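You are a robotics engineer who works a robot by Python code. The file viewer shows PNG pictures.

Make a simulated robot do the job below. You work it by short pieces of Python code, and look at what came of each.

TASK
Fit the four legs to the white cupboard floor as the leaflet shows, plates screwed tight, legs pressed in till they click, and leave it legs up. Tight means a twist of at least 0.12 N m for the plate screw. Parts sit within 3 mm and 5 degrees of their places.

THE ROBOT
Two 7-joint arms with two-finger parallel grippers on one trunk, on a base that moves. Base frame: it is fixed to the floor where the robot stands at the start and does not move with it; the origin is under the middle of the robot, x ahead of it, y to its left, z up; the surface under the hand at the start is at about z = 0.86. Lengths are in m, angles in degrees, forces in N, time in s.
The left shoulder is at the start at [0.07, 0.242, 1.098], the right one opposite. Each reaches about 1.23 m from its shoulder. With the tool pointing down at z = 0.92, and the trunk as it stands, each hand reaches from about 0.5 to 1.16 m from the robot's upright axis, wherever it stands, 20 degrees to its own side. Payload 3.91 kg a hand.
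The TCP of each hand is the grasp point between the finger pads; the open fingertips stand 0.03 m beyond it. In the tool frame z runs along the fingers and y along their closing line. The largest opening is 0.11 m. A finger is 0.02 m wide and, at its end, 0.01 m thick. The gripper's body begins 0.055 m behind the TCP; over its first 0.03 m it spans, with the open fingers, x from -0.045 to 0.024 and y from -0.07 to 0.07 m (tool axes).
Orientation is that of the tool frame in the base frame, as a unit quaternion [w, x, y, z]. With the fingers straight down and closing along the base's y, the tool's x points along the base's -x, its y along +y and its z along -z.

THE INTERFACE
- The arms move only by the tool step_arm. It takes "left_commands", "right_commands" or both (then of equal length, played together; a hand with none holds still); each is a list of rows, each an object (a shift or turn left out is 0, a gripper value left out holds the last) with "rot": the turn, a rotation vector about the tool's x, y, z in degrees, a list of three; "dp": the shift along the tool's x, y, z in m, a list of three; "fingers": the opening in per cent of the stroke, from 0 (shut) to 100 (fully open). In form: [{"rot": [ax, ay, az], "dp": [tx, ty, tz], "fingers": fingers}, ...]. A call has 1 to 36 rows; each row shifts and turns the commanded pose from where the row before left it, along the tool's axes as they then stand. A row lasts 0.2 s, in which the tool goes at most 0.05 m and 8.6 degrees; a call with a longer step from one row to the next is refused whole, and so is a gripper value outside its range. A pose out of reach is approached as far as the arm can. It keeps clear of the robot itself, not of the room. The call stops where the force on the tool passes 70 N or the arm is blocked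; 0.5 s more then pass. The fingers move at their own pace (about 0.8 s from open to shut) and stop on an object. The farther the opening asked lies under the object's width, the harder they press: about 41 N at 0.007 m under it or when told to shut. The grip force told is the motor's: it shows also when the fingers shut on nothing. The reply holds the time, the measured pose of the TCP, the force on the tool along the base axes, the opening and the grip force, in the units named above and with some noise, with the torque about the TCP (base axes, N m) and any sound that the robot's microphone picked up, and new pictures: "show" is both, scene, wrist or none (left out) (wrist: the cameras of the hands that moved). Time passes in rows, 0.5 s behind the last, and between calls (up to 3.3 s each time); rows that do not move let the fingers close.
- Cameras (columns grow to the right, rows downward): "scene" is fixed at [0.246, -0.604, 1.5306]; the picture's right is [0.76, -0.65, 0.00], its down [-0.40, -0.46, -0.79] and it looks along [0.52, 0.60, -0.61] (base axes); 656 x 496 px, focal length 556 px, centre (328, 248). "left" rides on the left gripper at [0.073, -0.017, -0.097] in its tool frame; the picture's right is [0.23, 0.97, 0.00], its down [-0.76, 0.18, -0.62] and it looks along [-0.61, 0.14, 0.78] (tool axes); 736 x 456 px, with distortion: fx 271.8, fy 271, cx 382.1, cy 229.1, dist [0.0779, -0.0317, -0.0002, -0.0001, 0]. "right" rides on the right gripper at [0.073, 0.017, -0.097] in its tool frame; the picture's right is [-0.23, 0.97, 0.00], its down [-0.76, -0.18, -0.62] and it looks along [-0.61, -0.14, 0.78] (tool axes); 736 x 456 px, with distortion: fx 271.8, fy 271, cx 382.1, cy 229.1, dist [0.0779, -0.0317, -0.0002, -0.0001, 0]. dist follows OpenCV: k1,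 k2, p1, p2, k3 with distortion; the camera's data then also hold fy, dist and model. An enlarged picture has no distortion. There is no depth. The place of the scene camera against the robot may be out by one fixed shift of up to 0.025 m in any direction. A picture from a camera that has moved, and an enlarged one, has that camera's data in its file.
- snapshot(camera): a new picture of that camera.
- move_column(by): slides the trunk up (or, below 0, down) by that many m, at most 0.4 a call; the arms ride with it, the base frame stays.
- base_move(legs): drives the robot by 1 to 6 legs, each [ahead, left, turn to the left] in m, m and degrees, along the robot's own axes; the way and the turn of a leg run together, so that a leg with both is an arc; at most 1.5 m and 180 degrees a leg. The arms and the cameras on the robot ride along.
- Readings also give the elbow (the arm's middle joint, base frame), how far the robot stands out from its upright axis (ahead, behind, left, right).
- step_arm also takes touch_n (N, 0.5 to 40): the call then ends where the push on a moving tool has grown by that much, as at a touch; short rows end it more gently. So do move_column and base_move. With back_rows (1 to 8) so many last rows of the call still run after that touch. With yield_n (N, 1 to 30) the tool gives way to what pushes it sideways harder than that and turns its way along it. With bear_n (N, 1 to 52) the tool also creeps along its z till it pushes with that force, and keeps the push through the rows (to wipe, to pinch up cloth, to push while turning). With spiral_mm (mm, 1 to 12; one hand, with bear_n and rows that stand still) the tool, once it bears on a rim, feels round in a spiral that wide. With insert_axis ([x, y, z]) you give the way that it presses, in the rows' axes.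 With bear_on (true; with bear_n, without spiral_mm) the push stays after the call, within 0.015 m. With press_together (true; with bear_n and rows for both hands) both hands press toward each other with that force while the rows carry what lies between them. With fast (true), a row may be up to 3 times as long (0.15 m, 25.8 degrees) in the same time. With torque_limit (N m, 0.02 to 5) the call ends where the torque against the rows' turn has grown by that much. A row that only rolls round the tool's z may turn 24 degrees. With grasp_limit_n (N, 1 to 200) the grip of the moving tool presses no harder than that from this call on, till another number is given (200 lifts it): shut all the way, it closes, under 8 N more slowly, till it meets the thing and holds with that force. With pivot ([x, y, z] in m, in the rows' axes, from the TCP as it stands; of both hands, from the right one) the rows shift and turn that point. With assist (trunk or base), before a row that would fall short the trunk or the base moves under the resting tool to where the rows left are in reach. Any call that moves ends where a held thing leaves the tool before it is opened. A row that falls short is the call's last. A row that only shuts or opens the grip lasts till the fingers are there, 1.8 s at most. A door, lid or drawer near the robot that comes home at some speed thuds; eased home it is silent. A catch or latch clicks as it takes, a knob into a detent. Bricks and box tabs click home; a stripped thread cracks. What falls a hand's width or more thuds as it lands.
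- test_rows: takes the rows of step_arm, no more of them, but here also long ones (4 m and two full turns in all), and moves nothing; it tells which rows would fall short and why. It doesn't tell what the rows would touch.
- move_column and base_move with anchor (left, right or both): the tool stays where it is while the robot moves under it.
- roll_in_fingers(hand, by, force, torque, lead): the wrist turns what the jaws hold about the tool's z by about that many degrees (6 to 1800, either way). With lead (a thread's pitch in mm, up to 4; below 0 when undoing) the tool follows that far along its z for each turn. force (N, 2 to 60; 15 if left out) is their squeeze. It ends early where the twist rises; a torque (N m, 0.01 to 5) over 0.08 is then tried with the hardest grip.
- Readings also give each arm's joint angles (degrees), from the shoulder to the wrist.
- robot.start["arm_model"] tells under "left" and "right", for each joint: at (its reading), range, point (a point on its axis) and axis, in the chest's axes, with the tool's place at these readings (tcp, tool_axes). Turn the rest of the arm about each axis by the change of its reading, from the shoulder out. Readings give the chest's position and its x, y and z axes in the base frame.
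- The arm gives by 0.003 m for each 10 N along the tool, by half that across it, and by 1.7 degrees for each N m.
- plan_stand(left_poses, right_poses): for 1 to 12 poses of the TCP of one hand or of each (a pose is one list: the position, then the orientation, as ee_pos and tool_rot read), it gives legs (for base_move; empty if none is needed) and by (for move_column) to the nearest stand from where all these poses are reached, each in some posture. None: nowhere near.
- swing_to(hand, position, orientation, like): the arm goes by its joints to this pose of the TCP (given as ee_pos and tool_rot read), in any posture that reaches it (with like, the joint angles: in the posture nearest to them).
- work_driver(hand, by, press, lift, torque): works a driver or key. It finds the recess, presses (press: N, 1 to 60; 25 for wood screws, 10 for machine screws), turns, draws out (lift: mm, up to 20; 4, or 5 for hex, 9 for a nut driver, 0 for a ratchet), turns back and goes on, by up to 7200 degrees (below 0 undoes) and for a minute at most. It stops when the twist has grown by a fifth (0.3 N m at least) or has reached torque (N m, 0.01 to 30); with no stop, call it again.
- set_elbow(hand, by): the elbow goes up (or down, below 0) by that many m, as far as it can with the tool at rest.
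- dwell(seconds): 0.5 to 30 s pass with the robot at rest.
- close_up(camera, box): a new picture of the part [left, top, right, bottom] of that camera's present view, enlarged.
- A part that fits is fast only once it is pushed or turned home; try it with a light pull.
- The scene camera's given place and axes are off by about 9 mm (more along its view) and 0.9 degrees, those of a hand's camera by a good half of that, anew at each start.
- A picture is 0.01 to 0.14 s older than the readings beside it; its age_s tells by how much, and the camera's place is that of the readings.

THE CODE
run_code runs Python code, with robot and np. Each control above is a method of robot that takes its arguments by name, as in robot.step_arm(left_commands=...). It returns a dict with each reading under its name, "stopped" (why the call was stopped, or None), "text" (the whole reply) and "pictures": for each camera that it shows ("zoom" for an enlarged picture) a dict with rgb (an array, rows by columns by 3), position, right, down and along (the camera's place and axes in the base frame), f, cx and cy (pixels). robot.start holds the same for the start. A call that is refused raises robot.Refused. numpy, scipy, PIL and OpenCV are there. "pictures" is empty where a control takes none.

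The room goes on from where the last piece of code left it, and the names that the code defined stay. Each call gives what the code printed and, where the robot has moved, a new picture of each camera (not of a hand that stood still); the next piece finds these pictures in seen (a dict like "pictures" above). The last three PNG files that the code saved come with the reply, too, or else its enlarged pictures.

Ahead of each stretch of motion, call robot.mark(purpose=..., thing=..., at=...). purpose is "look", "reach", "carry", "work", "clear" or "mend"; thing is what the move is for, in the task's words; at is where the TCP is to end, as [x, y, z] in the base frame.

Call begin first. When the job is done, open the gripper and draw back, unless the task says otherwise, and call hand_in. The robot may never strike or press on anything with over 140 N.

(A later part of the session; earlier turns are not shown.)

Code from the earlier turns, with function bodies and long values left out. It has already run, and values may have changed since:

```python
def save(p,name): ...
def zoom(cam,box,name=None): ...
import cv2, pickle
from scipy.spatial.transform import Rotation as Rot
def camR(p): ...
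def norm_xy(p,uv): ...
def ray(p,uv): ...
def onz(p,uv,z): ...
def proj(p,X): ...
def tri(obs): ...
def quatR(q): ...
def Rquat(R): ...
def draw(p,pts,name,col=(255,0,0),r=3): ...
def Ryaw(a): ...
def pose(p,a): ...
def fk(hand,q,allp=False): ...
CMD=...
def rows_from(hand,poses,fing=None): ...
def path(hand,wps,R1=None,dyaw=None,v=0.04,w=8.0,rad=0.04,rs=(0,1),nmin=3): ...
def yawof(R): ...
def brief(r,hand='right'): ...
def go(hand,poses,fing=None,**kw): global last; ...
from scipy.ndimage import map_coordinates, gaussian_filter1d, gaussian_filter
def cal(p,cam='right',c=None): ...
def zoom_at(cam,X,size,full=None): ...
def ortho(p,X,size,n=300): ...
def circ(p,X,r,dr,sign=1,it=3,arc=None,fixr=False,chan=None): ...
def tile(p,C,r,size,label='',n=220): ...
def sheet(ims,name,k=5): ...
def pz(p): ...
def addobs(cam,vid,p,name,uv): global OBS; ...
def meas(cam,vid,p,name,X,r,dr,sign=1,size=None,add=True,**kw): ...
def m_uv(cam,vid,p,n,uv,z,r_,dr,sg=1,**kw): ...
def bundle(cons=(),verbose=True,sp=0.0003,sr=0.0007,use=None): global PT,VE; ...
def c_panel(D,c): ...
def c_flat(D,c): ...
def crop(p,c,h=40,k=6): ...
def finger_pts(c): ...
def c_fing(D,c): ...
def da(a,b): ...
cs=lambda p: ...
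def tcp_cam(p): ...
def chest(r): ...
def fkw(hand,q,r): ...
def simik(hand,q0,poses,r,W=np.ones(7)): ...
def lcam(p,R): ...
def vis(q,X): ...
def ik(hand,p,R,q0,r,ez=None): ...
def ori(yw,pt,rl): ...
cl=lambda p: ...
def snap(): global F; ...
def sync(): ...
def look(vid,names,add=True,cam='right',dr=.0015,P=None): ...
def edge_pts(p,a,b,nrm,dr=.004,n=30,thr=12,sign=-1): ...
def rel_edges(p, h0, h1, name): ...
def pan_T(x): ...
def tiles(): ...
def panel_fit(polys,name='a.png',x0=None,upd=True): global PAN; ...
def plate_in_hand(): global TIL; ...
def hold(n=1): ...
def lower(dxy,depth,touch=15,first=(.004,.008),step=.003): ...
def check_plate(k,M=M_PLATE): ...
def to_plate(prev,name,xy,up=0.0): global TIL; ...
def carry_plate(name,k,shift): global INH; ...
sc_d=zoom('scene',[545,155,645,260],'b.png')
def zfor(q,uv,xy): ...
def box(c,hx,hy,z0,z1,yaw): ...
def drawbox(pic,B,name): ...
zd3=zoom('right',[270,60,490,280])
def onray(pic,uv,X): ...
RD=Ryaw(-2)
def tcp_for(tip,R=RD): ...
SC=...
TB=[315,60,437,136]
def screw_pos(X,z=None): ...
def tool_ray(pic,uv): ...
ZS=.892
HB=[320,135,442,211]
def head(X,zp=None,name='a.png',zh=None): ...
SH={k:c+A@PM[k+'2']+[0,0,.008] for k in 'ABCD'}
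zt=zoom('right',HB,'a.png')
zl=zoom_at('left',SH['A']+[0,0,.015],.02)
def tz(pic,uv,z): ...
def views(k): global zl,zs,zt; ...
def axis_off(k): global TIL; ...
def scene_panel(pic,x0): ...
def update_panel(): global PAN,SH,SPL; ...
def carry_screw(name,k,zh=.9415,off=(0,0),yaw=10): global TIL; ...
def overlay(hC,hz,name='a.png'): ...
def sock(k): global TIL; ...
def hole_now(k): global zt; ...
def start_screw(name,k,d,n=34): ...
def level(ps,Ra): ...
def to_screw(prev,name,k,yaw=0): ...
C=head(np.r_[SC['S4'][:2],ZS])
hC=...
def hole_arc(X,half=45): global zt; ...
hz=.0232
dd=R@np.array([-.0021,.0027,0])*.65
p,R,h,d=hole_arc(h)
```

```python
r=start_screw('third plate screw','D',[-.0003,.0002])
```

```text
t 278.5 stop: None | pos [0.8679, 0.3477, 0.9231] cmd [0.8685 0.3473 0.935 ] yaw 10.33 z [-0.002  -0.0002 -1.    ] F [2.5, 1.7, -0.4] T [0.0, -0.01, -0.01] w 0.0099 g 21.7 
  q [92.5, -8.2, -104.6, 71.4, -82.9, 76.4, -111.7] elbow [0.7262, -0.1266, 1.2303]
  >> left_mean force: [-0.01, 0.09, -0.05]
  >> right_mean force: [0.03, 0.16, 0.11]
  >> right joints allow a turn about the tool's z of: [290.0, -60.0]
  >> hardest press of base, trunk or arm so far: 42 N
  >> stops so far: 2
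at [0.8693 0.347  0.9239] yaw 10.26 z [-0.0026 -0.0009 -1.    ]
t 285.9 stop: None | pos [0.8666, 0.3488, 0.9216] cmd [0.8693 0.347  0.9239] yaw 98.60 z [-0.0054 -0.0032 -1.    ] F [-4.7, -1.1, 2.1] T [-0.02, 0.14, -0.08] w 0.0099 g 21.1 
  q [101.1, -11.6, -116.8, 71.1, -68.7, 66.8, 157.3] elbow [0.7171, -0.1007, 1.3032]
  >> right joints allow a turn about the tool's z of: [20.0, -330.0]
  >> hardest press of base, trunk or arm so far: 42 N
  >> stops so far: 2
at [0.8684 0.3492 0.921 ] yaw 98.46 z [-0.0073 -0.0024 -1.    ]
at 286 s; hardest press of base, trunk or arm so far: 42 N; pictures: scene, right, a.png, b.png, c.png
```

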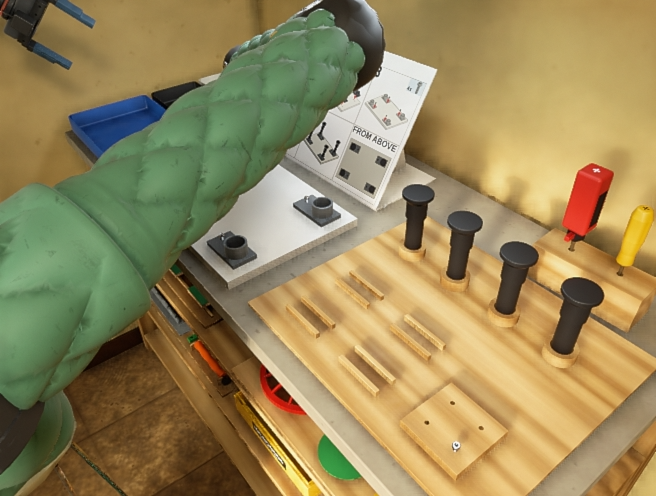

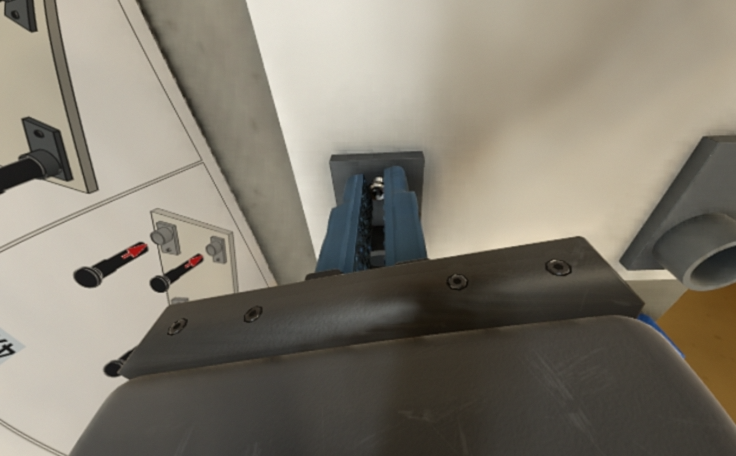

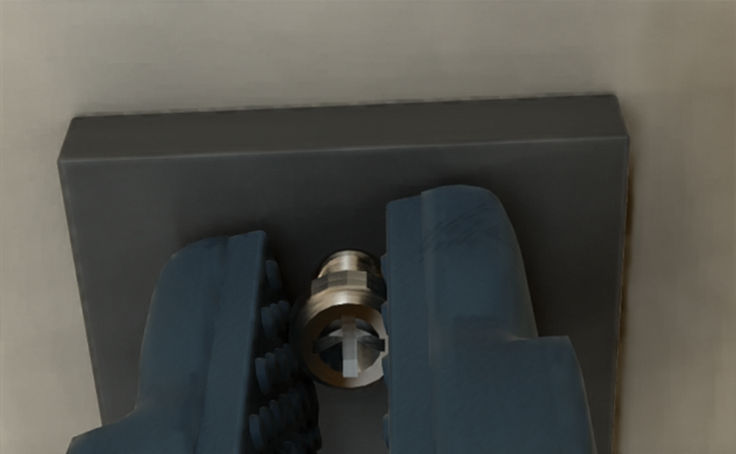

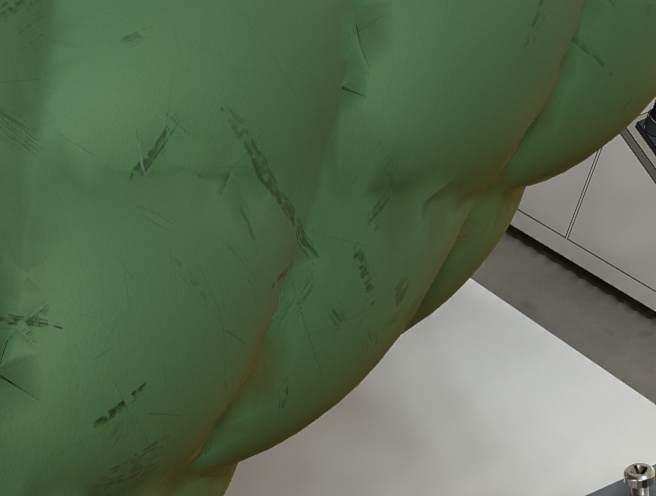

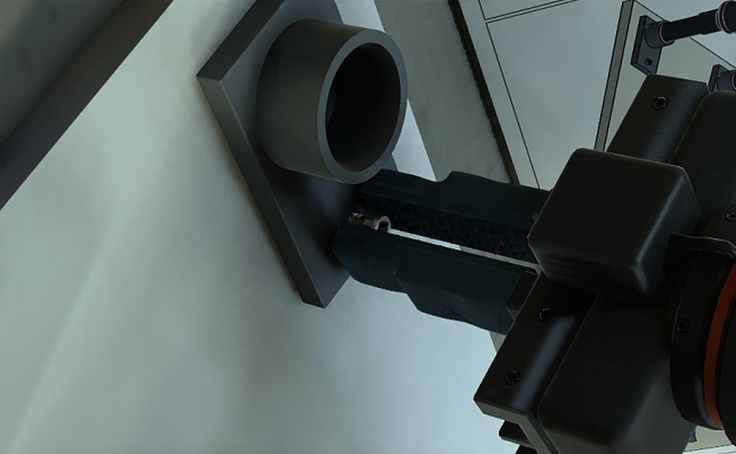

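```python
def to_screw(prev,name,k,yaw=0):
    p,R=CMD['right'];g=np.r_[SC[k][:2],0.918]
    robot.mark(purpose='clear',thing=prev,at=[float(p[0]),float(p[1]),0.98])
    go('right',hold(1),25)
    robot.mark(purpose='reach',thing=name,at=list(map(float,g)))
    dy=(yaw-yawof(R))%360
    ps=level(path('right',[p+[0,0,.065],g+[0,0,.06],g],dyaw=dy,v=.04,w=8.5,rad=.03,rs=(.03,.97)),R);print(len(ps),dy)
    go('right',ps);p,R=sync()
    C=head(np.r_[SC[k][:2],ZS]);d=(C-p)@R;print(C,d);return d
d=to_screw('third plate screw','fourth plate screw','S3',yaw=5);update_panel()
save(zoom_at('left',SH['D'],.02),'b.png')
```

```text
t 287.4 stop: None | pos [0.8664, 0.3499, 0.9234] cmd [0.8684 0.3492 0.921 ] yaw 98.60 z [-0.0067 -0.0048 -1.    ] F [0.1, -0.4, 1.0] T [-0.04, 0.03, 0.0] w 0.0278 g 0.0 
  q [101.2, -11.6, -116.8, 71.2, -68.7, 66.9, 157.4] elbow [0.713, -0.099, 1.3026]
  >> left_mean force: [-0.22, -0.07, 0.1]
  >> right_mean force: [-0.17, 0.52, -0.19]
  >> right joints allow a turn about the tool's z of: [20.0, -330.0]
  >> hardest press of base, trunk or arm so far: 42 N
  >> stops so far: 2
36 266.5419076179197
t 295.6 stop: None | pos [0.6362, -0.4069, 0.9171] cmd [ 0.6425 -0.4066  0.918 ] yaw 4.70 z [ 0.  0. -1.] F [0.4, -0.1, -0.6] T [0.0, -0.04, 0.05] w 0.0278 g 0.0 
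  q [109.1, 81.2, -124.7, 133.9, -99.3, 76.5, -131.6] elbow [0.3128, -0.7696, 1.2333]
  >> right joints allow a turn about the tool's z of: [300.0, -40.0]
  >> hardest press of base, trunk or arm so far: 42 N
  >> stops so far: 2
at [ 0.6378 -0.4073  0.9173] yaw 4.56 z [-0.0003 -0.0002 -1.    ]
[ 0.6422 -0.4071  0.892 ] [-0.0044 -0.0002  0.0253]
panel moved mm [ 3.0014 -2.8209] deg 0.9243709842724889 0.00014828741045490312
{'A': array([0.6587, 0.1604, 0.8851]), 'B': array([0.8585, 0.1514, 0.8851]), 'C': array([0.6675, 0.3562, 0.8851]), 'D': array([0.8673, 0.3472, 0.8851])}
at 296 s; hardest press of base, trunk or arm so far: 42 N; pictures: scene, right, a.png, b.png
```

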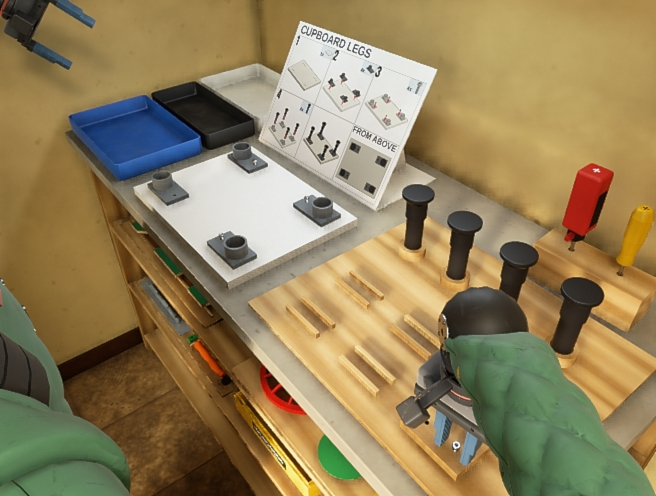

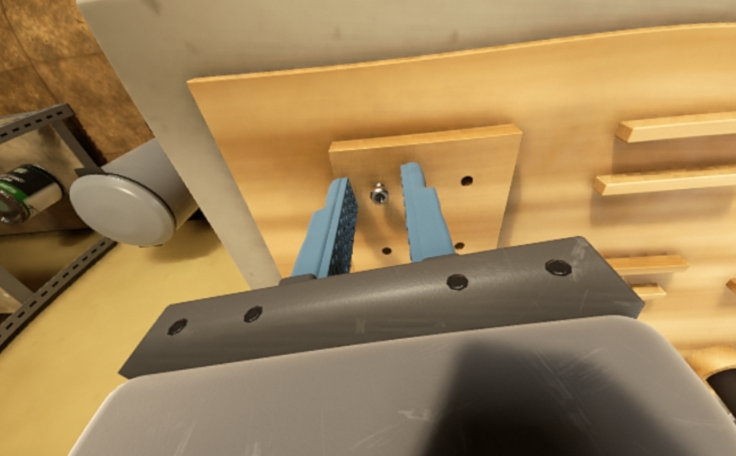

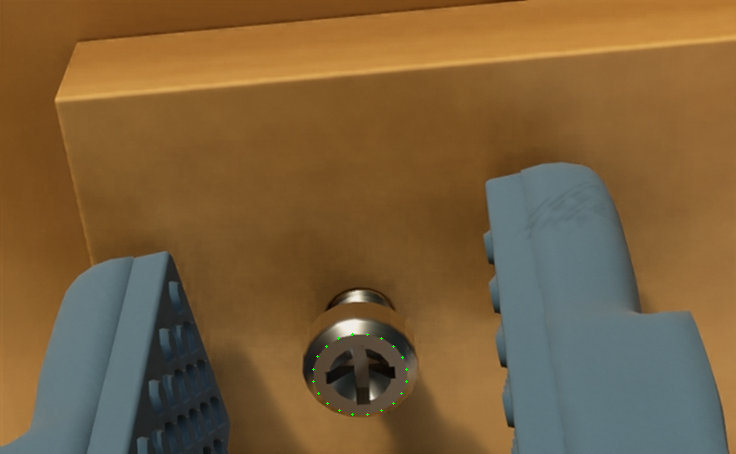

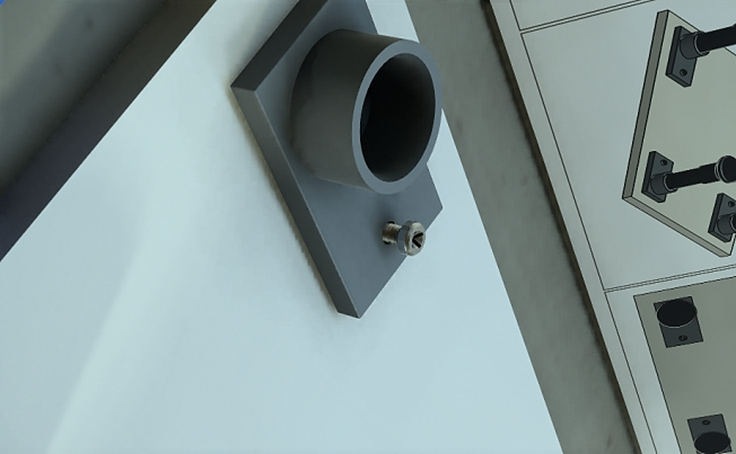

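```python
p,R=CMD['right'];go('right',[(p+R@[d[0]*.95,(d[1]+.0004)*.8,0]+[0,0,-.001],R)]);p,R=sync()
C=head(np.r_[SC['S3'][:2],ZS]);d=(C-p)@R;print(C,d)
if np.hypot(d[0],d[1]+.0004)<.0014:
    p,R,hC,hz=carry_screw('fourth plate screw','C',zh=.941,off=(0,.0015),yaw=10)
    p,R,h,d=hole_arc(SH['C']+[0,0,.0005])
```

```text
t 296.4 stop: None | pos [0.6403, -0.4057, 0.9169] cmd [ 0.6419 -0.4068  0.9163] yaw 4.70 z [ 0.  0. -1.] F [-0.9, 0.6, -0.4] T [0.06, -0.01, 0.01] w 0.0278 g 0.1 
  q [108.9, 80.7, -124.6, 133.5, -99.2, 76.2, -131.5] elbow [0.3174, -0.7721, 1.2319]
  >> right joints allow a turn about the tool's z of: [300.0, -40.0]
  >> hardest press of base, trunk or arm so far: 42 N
  >> stops so far: 2
at [ 0.6408 -0.406   0.9162] yaw 4.71 z [ 0.0011 -0.0021 -1.    ]
[ 0.6413 -0.4068  0.892 ] [-0.0005 -0.0008  0.0242]
t 297.7 stop: None | pos [0.6407, -0.4061, 0.9165] cmd [ 0.6408 -0.406   0.9162] yaw 4.59 z [ 0.  0. -1.] F [-0.5, 0.2, 0.0] T [-0.02, -0.01, -0.03] w 0.0096 g 23.6 
  q [108.8, 80.7, -124.5, 133.4, -99.1, 76.2, -131.7] elbow [0.317, -0.7677, 1.2324]
  >> left_mean force: [0.24, 0.24, 0.26]
  >> right_mean force: [-0.08, -0.04, -0.15]
  >> right joints allow a turn about the tool's z of: [300.0, -40.0]
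  >> hardest press of base, trunk or arm so far: 42 N
  >> stops so far: 2
at [ 0.6412 -0.4065  0.9178] yaw 4.66 z [-0.0012 -0.0009 -1.    ]
t 304.3 stop: None | pos [0.6696, 0.3575, 0.9395] cmd [0.6675 0.3577 0.941 ] yaw 9.87 z [ 0.0002 -0.002  -1.    ] F [-0.7, -0.2, -0.6] T [0.02, 0.01, 0.0] w 0.0096 g 23.6 
  q [97.5, -8.5, -105.4, 95.1, -84.2, 72.7, -88.0] elbow [0.7237, -0.1251, 1.2748]
  >> right joints allow a turn about the tool's z of: [270.0, -80.0]
  >> hardest press of base, trunk or arm so far: 42 N
  >> stops so far: 2
at [0.6696 0.3582 0.9401] yaw 9.92 z [-0.0008 -0.0004 -1.    ]
v h [0.6692 0.3574 0.8856] r 3.78 e 0.047 mm
hole in tool [ 0.0005 -0.0007  0.0545] head z 0.025820898550684035
at [0.6696 0.3582 0.9401] yaw 9.92 z [-0.0008 -0.0004 -1.    ]
hole [0.6691 0.3576 0.8856] in tool [ 0.0005 -0.0005  0.0545]
at 304 s; hardest press of base, trunk or arm so far: 42 N; pictures: scene, right, b.png, c.png, a.png
```

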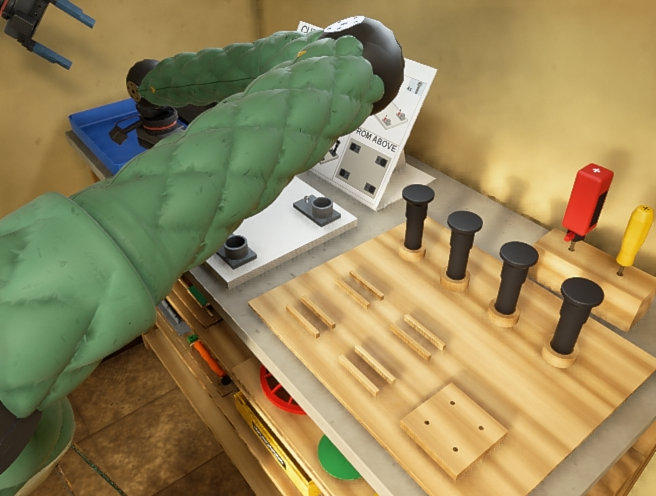

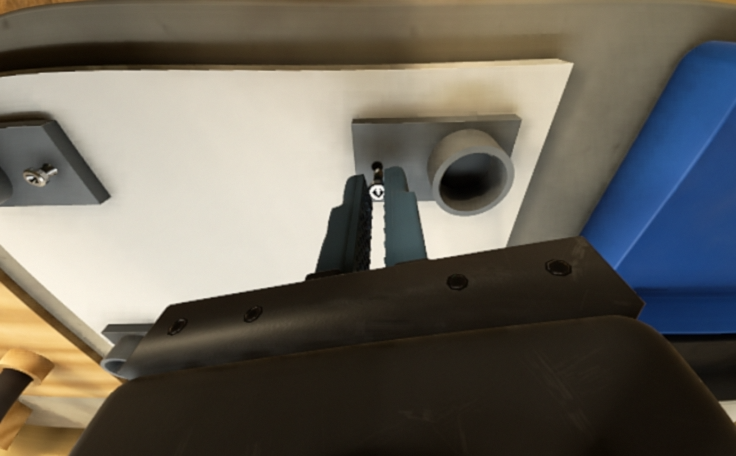

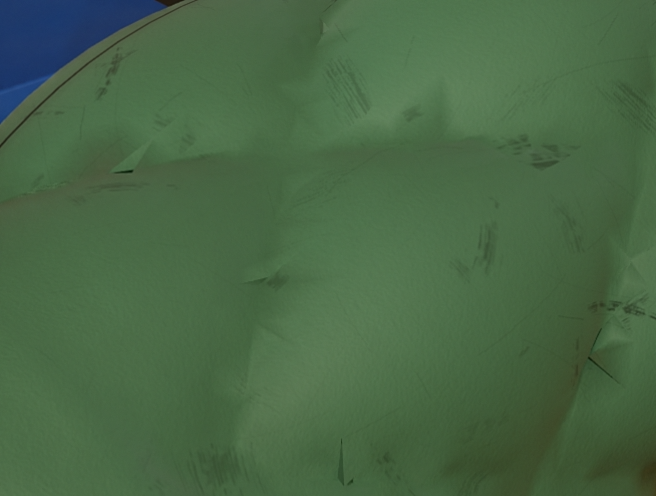

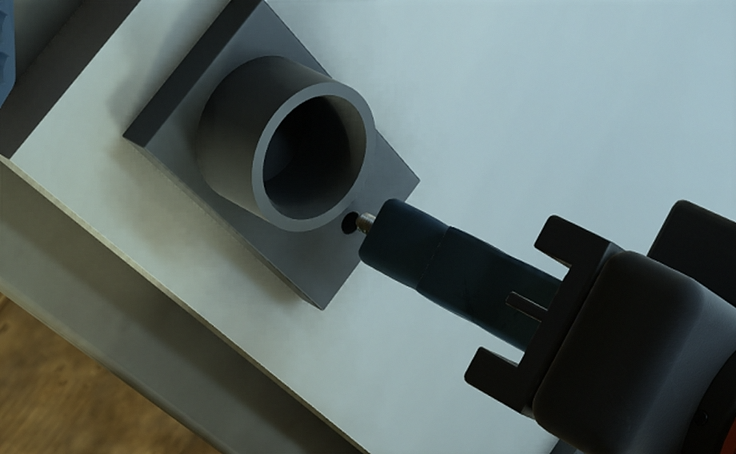

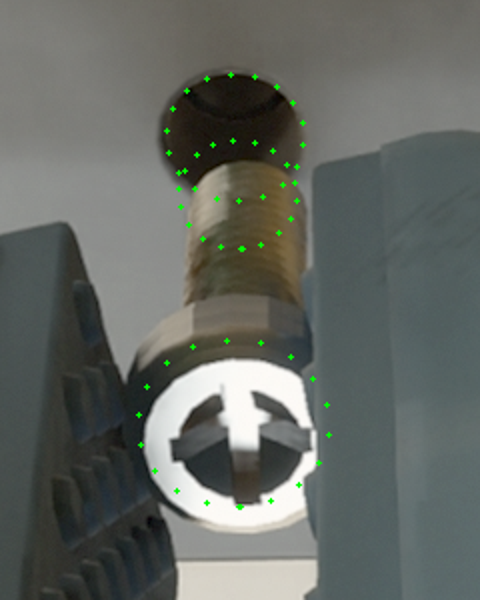

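```python
def start_screw(name,k,d,n=34,zmax=.9275):
    p,R=CMD['right']
    robot.mark(purpose='work',thing=name+', into its hole and started',at=[float(p[0]),float(p[1]),0.923])
    r=robot.step_arm(right_commands=[{'dp':[float(d[0]),float(d[1]),0]}]+[{}]*8,bear_n=4);brief(r);p,R=sync()
    if p[2]>zmax: print('not down');views(k);return r
    r=robot.step_arm(right_commands=[{'rot':[0,0,4]}]+[{'rot':[0,0,8]}]*(n-1)+[{'rot':[0,0,4]}],bear_n=4);brief(r);p,R=sync();views(k);return r
r=start_screw('fourth plate screw','C',[.0007,-.0004],n=31)
```

```text
t 306.4 stop: None | pos [0.6683, 0.3576, 0.9269] cmd [0.6696 0.3582 0.9401] yaw 9.87 z [ 0.0002 -0.002  -1.    ] F [0.3, -0.3, 0.1] T [0.01, 0.02, 0.02] w 0.0096 g 22.9 
  q [96.8, -8.7, -106.1, 95.0, -84.9, 72.2, -87.9] elbow [0.7253, -0.1275, 1.271]
  >> left_mean force: [0.11, 0.2, 0.21]
  >> right_mean force: [-0.11, 0.22, -0.14]
  >> right joints allow a turn about the tool's z of: [260.0, -80.0]
  >> hardest press of base, trunk or arm so far: 42 N
  >> stops so far: 2
at [0.669  0.3567 0.9272] yaw 9.86 z [-0.0017 -0.0006 -1.    ]
t 313.2 stop: None | pos [0.666, 0.3566, 0.9221] cmd [0.669  0.3567 0.9272] yaw 121.95 z [ 0.0017 -0.001  -1.    ] F [-3.3, 0.5, 4.2] T [0.07, 0.06, 0.03] w 0.0096 g 19.5 
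  q [105.6, -12.1, -114.2, 94.9, -75.7, 62.0, 158.4] elbow [0.709, -0.0971, 1.3434]
  >> right joints allow a turn about the tool's z of: [20.0, -330.0]
  >> hardest press of base, trunk or arm so far: 42 N
  >> stops so far: 2
at [0.6678 0.3571 0.9227] yaw 121.77 z [ 0.0014 -0.0012 -1.    ]
at 313 s; hardest press of base, trunk or arm so far: 42 N; pictures: scene, right, a.png, b.png, c.png
```

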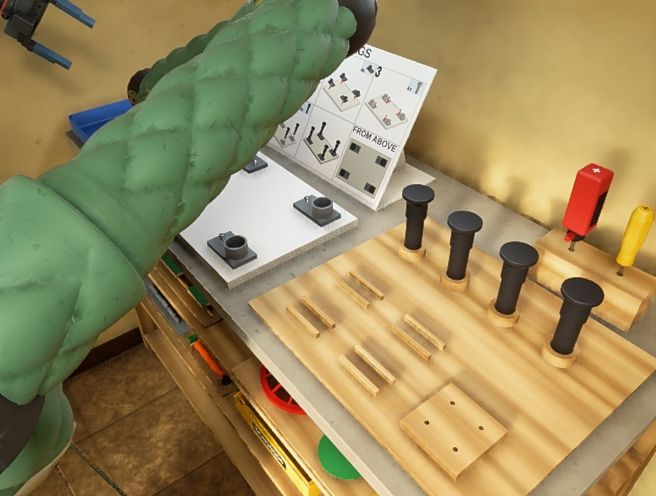

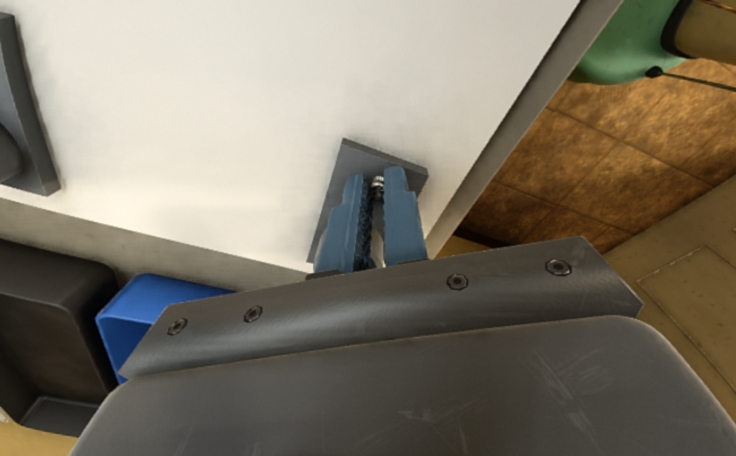

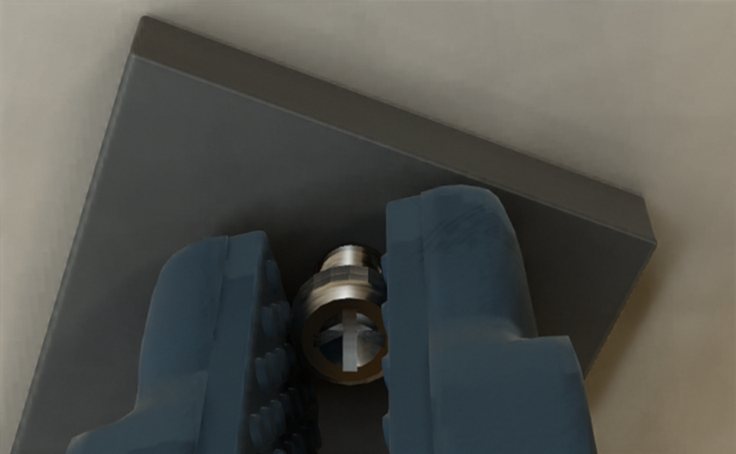

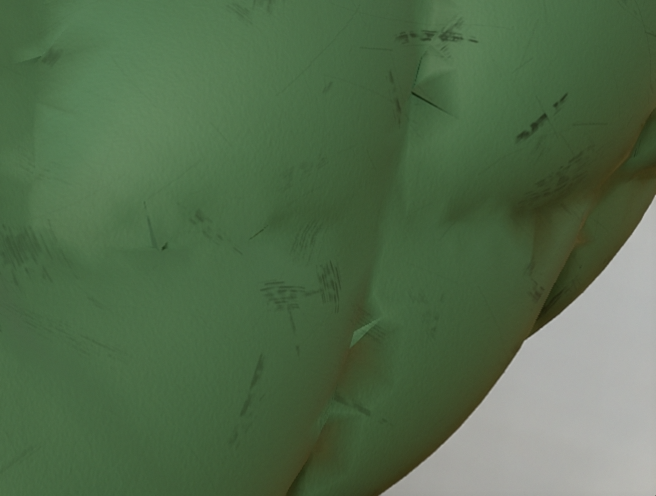

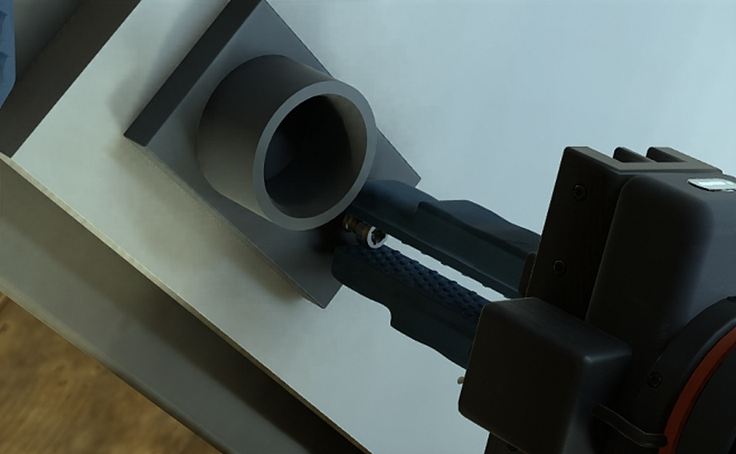

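```python
sc_d5=zoom('scene',[545,155,645,260],'b.png')
p,R=CMD['right'];pre=np.array([0.82,-0.305,1.072])
robot.mark(purpose='clear',thing='fourth plate screw',at=[float(p[0]),float(p[1]),0.98])
go('right',hold(1),25,grasp_limit_n=200)
robot.mark(purpose='reach',thing='electric driver',at=[1.061,-0.314,1.042])
ps=level(path('right',[p+[0,0,.075],[0.76,-0.28,1.072],pre],dyaw=(-2-yawof(R))%360,v=.04,w=8.5,rad=.035,rs=(.03,.97)),R);print(len(ps))
go('right',ps,[25 if i<5 else 68 for i in range(len(ps))]);p,R=sync();update_panel()
save(zoom('scene',[130,130,370,300]),'a.png')
```

```text
t 314.6 stop: None | pos [0.6665, 0.3569, 0.9227] cmd [0.6678 0.3571 0.9227] yaw 121.95 z [ 0.0025 -0.0037 -1.    ] F [-0.3, -0.4, -0.3] T [0.02, -0.01, 0.01] w 0.0279 g 0.0 
  q [105.8, -12.1, -114.1, 95.1, -75.7, 62.0, 158.5] elbow [0.7035, -0.0949, 1.3409]
  >> left_mean force: [0.36, -0.16, 0.03]
  >> right_mean force: [0.49, 0.35, -0.29]
  >> right joints allow a turn about the tool's z of: [20.0, -330.0]
  >> hardest press of base, trunk or arm so far: 42 N
  >> stops so far: 2
32
t 321.4 stop: None | pos [0.8222, -0.3056, 1.0708] cmd [ 0.82  -0.305  1.072] yaw -1.83 z [-0.002  0.    -1.   ] F [-0.4, -0.2, -0.4] T [0.0, 0.0, 0.0] w 0.0751 g 0.1 
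  q [107.9, 59.2, -106.5, 114.8, -82.2, 85.1, -124.2] elbow [0.4951, -0.6896, 1.3025]
  >> right joints allow a turn about the tool's z of: [300.0, -40.0]
  >> hardest press of base, trunk or arm so far: 42 N
  >> stops so far: 2
at [ 0.824  -0.3048  1.0723] yaw -1.77 z [-0.0023  0.0021 -1.    ]
panel moved mm [ 3.271  -2.9908] deg 0.9034696230545768 0.00014699738311288457
{'A': array([0.6589, 0.1602, 0.8851]), 'B': array([0.8587, 0.1512, 0.8851]), 'C': array([0.6678, 0.356 , 0.8851]), 'D': array([0.8676, 0.347 , 0.8851])}
at 321 s; hardest press of base, trunk or arm so far: 42 N; pictures: scene, right, b.png, a.png
```

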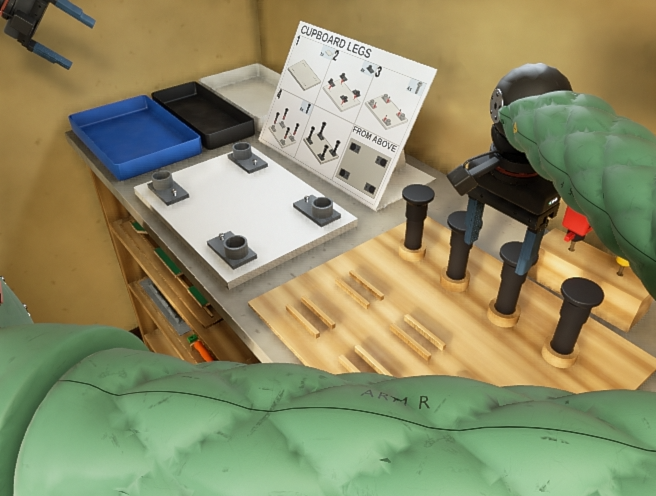

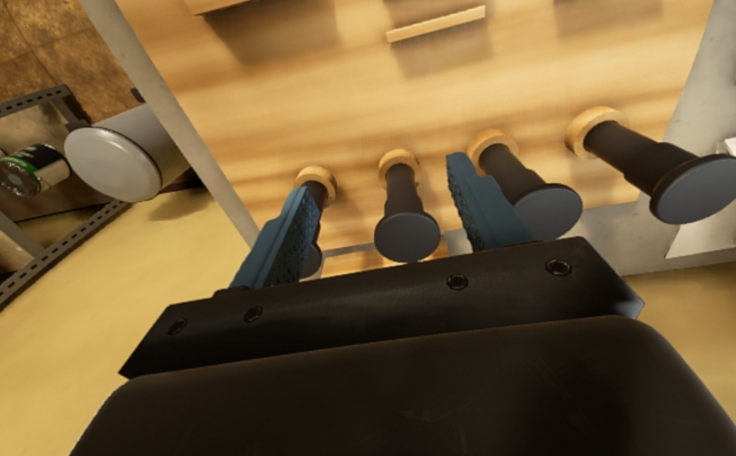

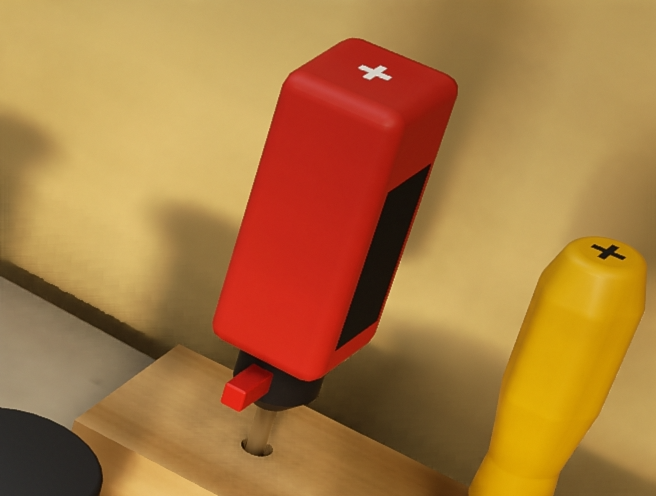

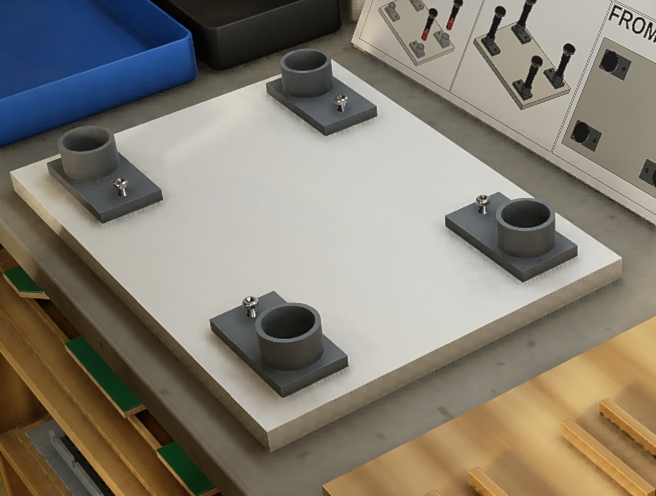

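```python
dt=onz(cs(sc_d5),(375,73),1.085)-onz(cs(sc_d),(389,70),1.085);dh=onz(cs(sc_d5),(257,447),.93)-onz(cs(sc_d),(266,444),.93);print(dt,dh)
vleg=zoom('right',[560,90,736,240])
g=np.array([1.0638,-0.315,1.042])+dt*.7+dh*.3;HOLE=np.array([1.062,-.3145,.9295])+dh
go('right',path('right',[[1.02,-0.3135,1.064],g],R1=RD,v=.03,rad=.03));p,R=sync()
zd2=zoom('right',[270,60,490,280]);Bx=box(g[:2],.021,.021,.980,1.0845,-2);drawbox(cal(zd2),Bx,'a.png');save(zd3,'b.png');print(g)
```

```text
[-0.0051  0.0021  0.    ] [-0.004   0.0013  0.    ]
t 324.2 stop: None | pos [1.056, -0.3143, 1.0418] cmd [ 1.059  -0.3132  1.042 ] yaw -1.83 z [-0.002  0.    -1.   ] F [-1.4, -0.1, -0.4] T [0.01, 0.0, 0.01] w 0.0751 g 0.0 
  q [100.8, 41.4, -105.5, 78.1, -80.3, 83.3, -143.1] elbow [0.6223, -0.5679, 1.2883]
  >> right joints allow a turn about the tool's z of: [320.0, -30.0]
  >> hardest press of base, trunk or arm so far: 42 N
  >> stops so far: 2
at [ 1.0562 -0.3132  1.0422] yaw -1.74 z [-0.002   0.0018 -1.    ]
[ 1.059  -0.3132  1.042 ]
at 324 s; hardest press of base, trunk or arm so far: 42 N; pictures: scene, right, a.png, b.png
```

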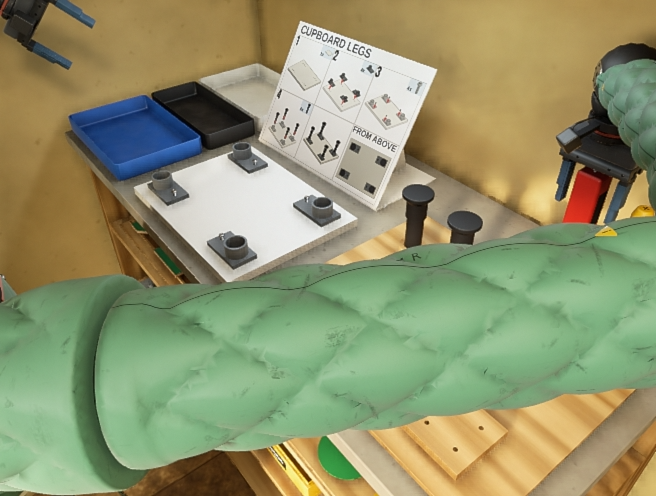

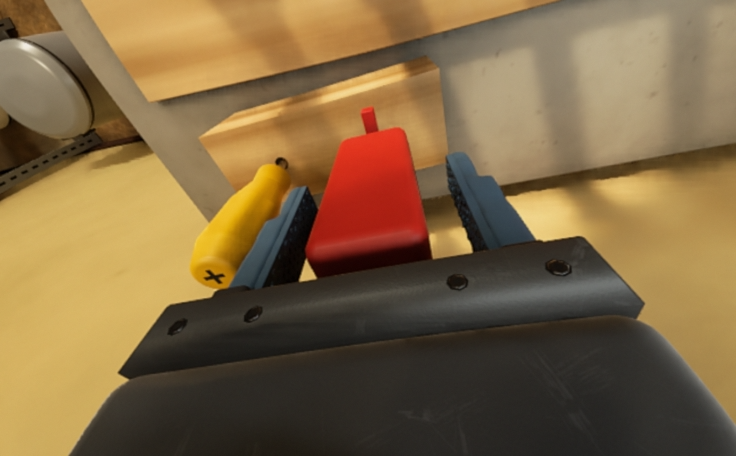

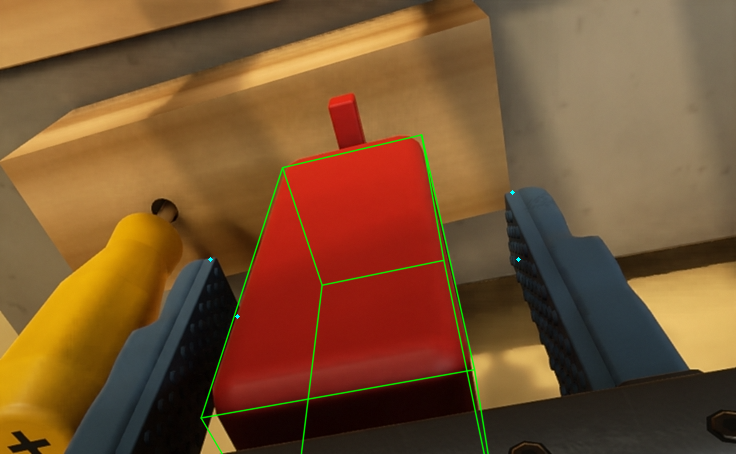

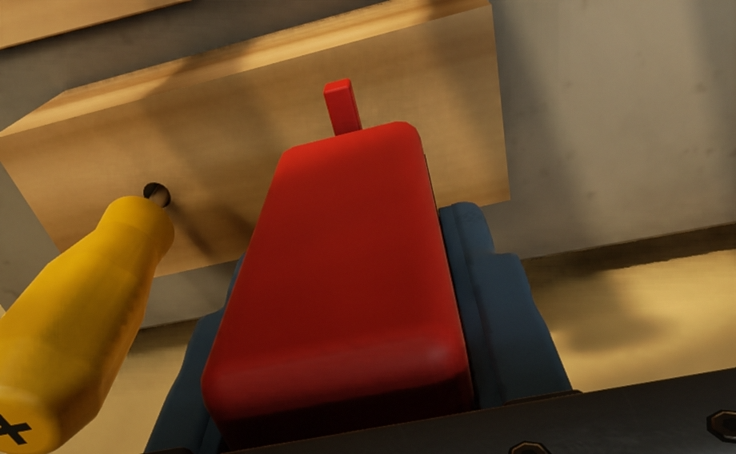

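```python
t=p+[.0027,0,0]
go('right',[(t,R)]*3,[60,50,0],grasp_limit_n=200);p,R=sync();DRV0=(p.copy(),R.copy())
robot.mark(purpose='carry',thing='electric driver, to the far right plate screw',at=[0.86,0.151,1.085])
go('right',path('right',[p+[0,0,.077]],v=.018));p,R=sync()
zt=zoom('right',TB,'a.png');save(zoom('left',[500,150,736,330]),'b.png')
```

```text
t 325.4 stop: None | pos [1.0593, -0.3138, 1.0431] cmd [ 1.0589 -0.3132  1.0422] yaw -1.72 z [ 0.0039 -0.0061 -1.    ] F [1.6, -1.2, 1.5] T [-0.15, -0.15, 0.02] w 0.042 g 40.9 
  q [100.7, 41.1, -105.5, 77.7, -80.7, 83.3, -143.1] elbow [0.624, -0.5668, 1.2878]
  >> left_mean force: [0.35, -0.17, 0.23]
  >> right_mean force: [0.79, -0.33, -0.11]
  >> right joints allow a turn about the tool's z of: [320.0, -20.0]
  >> hardest press of base, trunk or arm so far: 42 N
  >> stops so far: 2
at [ 1.0616 -0.3134  1.0434] yaw -1.89 z [ 0.0025 -0.0045 -1.    ]
t 327.3 stop: None | pos [1.0607, -0.3147, 1.1182] cmd [ 1.0616 -0.3134  1.1204] yaw -1.83 z [-0.002  0.    -1.   ] F [-0.9, -0.3, -2.8] T [0.0, 0.0, 0.01] w 0.042 g 41.0 
  q [104.9, 40.7, -104.1, 76.3, -78.2, 88.3, -144.0] elbow [0.6209, -0.5683, 1.322]
  >> right joints allow a turn about the tool's z of: [320.0, -20.0]
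  >> hardest press of base, trunk or arm so far: 42 N
  >> stops so far: 2
at [ 1.0622 -0.3147  1.1185] yaw -1.83 z [-0.0018  0.0005 -1.    ]
at 327 s; hardest press of base, trunk or arm so far: 42 N; pictures: scene, right, a.png, b.png
```

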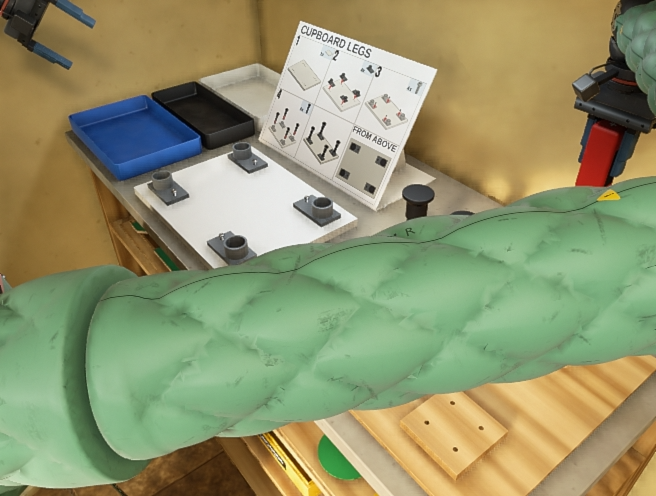

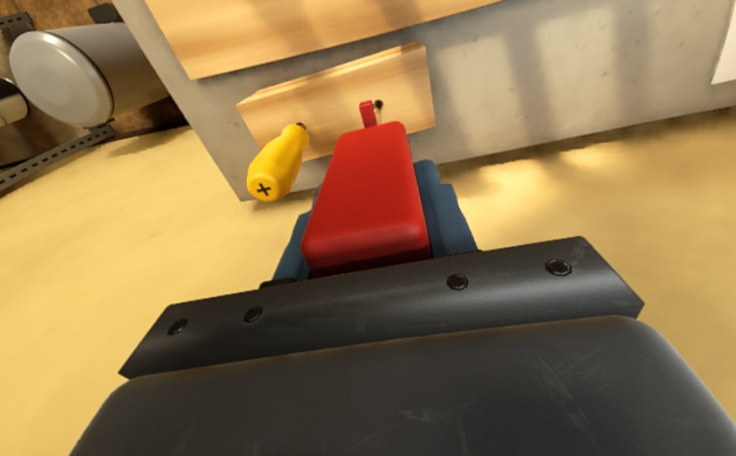

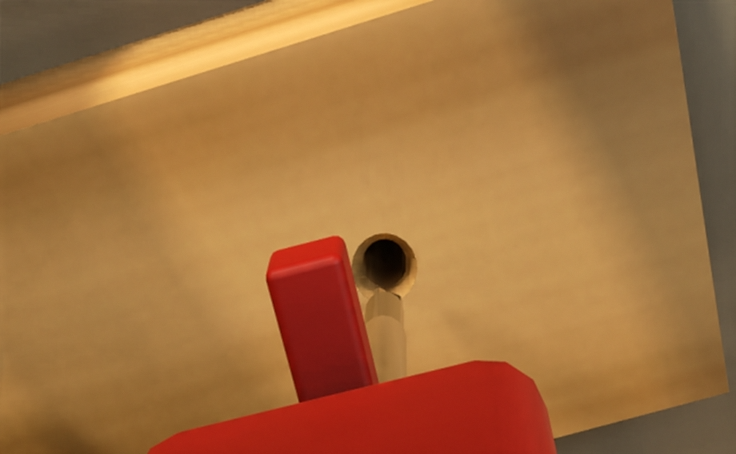

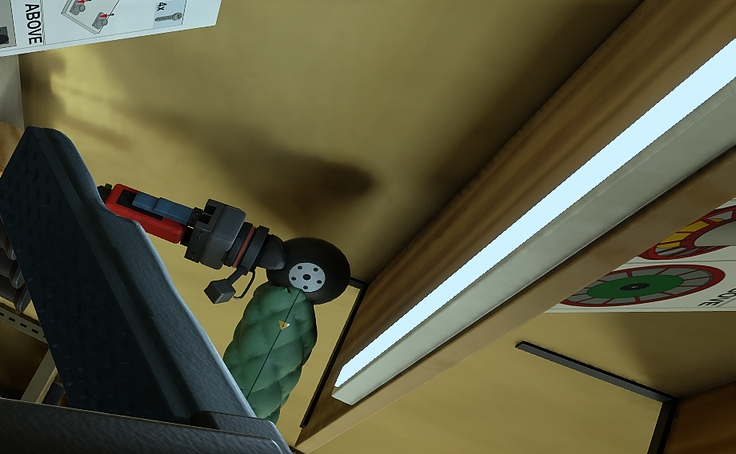

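```python
HOLE=onz(cal(zt),(385,266),.9295);TIP=tz(zt,(385,298),.1803+DRV0[0][2]-1.0425);print(HOLE,TIP)
ZH=.8988
t=tcp_for(np.r_[SH['B'][:2]+[.0005,.0005],ZH+.007])
ps=path('right',[[0.97,-0.2535,1.118],[0.815,-0.2445,1.118],[0.825,0.0,1.118],t+[0,0,.032],t],R1=RD,v=.035,rad=.035)
t_=robot.test_rows(right_commands=rows_from('right',ps))['text'];print(t_,len(ps));assert t_.startswith('every row')
go('right',ps);p,R=sync()
def dviews(k):
    global zt,zl
    zt=zoom('right',TB);zl=zoom_at('left',SH[k]+[0,0,.015],.02)
    sheet([crop(zt,(385,285),h=60,k=5),crop(zl,(375,228),h=60,k=5)],'a.png');save(zl,'b.png')
dviews('B')
```

```text
[ 1.059  -0.3143  0.9295] [ 0.     -0.0005  0.1812]
every row is in reach 22
t 332.1 stop: None | pos [0.8588, 0.1534, 1.0837] cmd [0.8592 0.1522 1.087 ] yaw -2.29 z [ 0.004   0.0019 -1.    ] F [0.1, -0.3, -2.0] T [-0.04, -0.02, 0.02] w 0.042 g 41.6 
  q [104.8, 13.3, -101.3, 94.4, -76.7, 80.9, -98.8] elbow [0.7163, -0.3304, 1.3476]
  >> right joints allow a turn about the tool's z of: [300.0, -70.0]
  >> hardest press of base, trunk or arm so far: 42 N
  >> stops so far: 2
at [0.8594 0.1542 1.085 ] yaw -2.46 z [ 0.0048  0.0012 -1.    ]
at 332 s; hardest press of base, trunk or arm so far: 42 N; pictures: scene, right, a.png, b.png
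```

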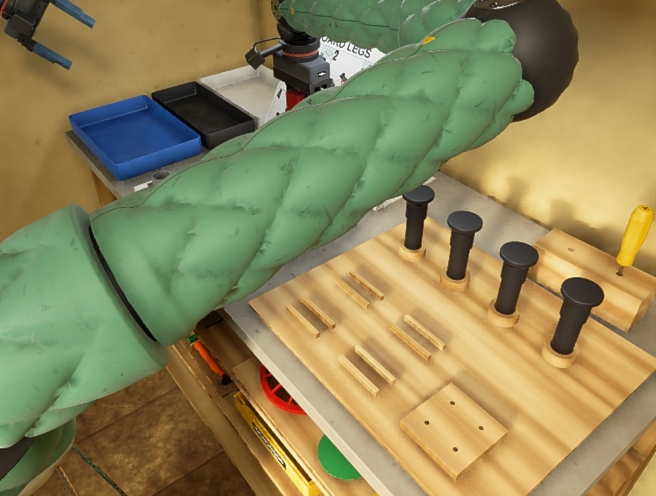

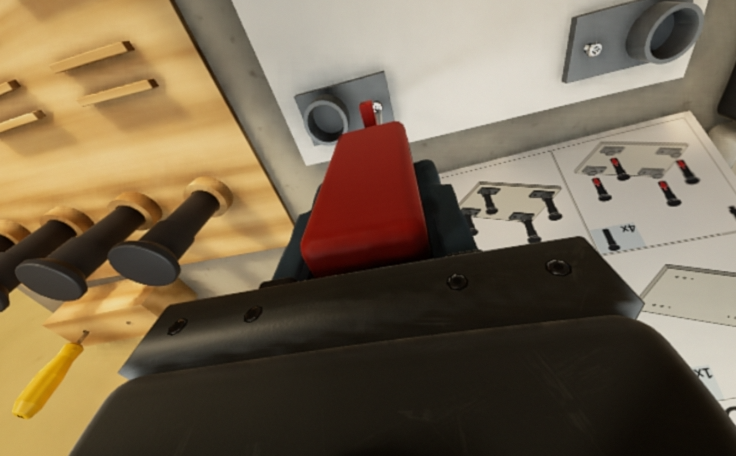

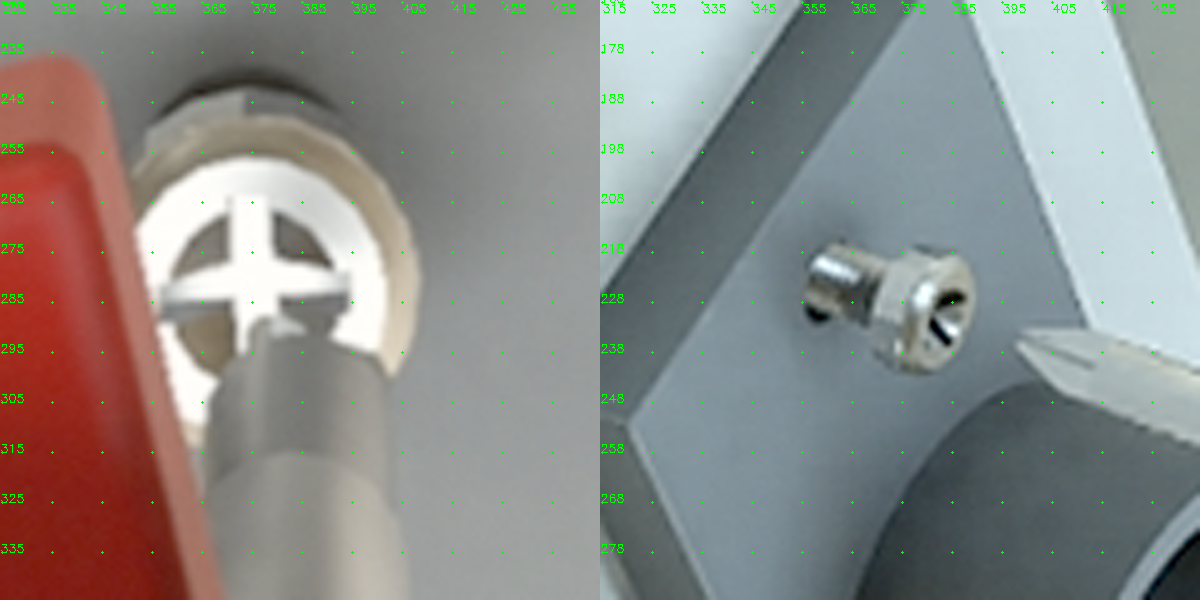

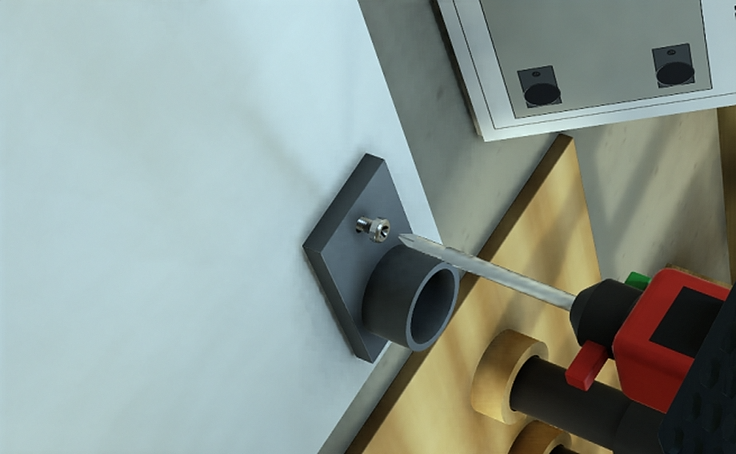

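```python
def offs(hr,hl,tl,tr=(385,298)):
    h,e=tri([(cal(zt),hr),(cl(zl),hl)]);t,e2=tri([(cal(zt),tr),(cl(zl),tl)]);p,R=CMD['right']
    h2=onz(cal(zt),hr,ZH);print('two cams',(h-t)*1e3,e,e2,'hand cam',(h2-p-R@TIP)*1e3,h2);return h-t
d=offs((376,281.5),(384.5,231.5),(398,236))
```

```text
two cams [-0.3501 -1.081  -7.2994] [0.0012, 0.0012] [0.0006, 0.0006] hand cam [-1.5998 -1.1016 -5.0505] [0.8586 0.1528 0.8988]
at 332 s; hardest press of base, trunk or arm so far: 42 N; pictures: none, as the robot has not moved
```

```python
robot.mark(purpose='work',thing='far right plate screw, driven tight',at=[0.859,0.153,1.066])
r=robot.work_driver(hand='right',by=7200,press=15,lift=4,torque=0.3);brief(r);p,R=sync();dviews('B')
```

```text
t 354.1 stop: the twist has grown | pos [0.8561, 0.1539, 1.0652] cmd [0.8594 0.1542 1.085 ] yaw -1.03 z [ 0.0159 -0.0081 -0.9998] F [1.2, 0.5, -6.5] T [-0.03, -0.23, 0.06] w 0.042 g 41.0 
  q [103.7, 13.2, -101.7, 95.1, -78.7, 80.5, -99.3] elbow [0.7194, -0.3284, 1.3372]
  >> heard: click
  >> hardest press of base, trunk or arm so far: 42 N
  >> stops so far: 2
  >> turned: 0.0
at [0.8556 0.1531 1.0664] yaw -0.95 z [ 0.0157 -0.0095 -0.9998]
at 354 s; hardest press of base, trunk or arm so far: 42 N; pictures: scene, right, a.png, b.png
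```

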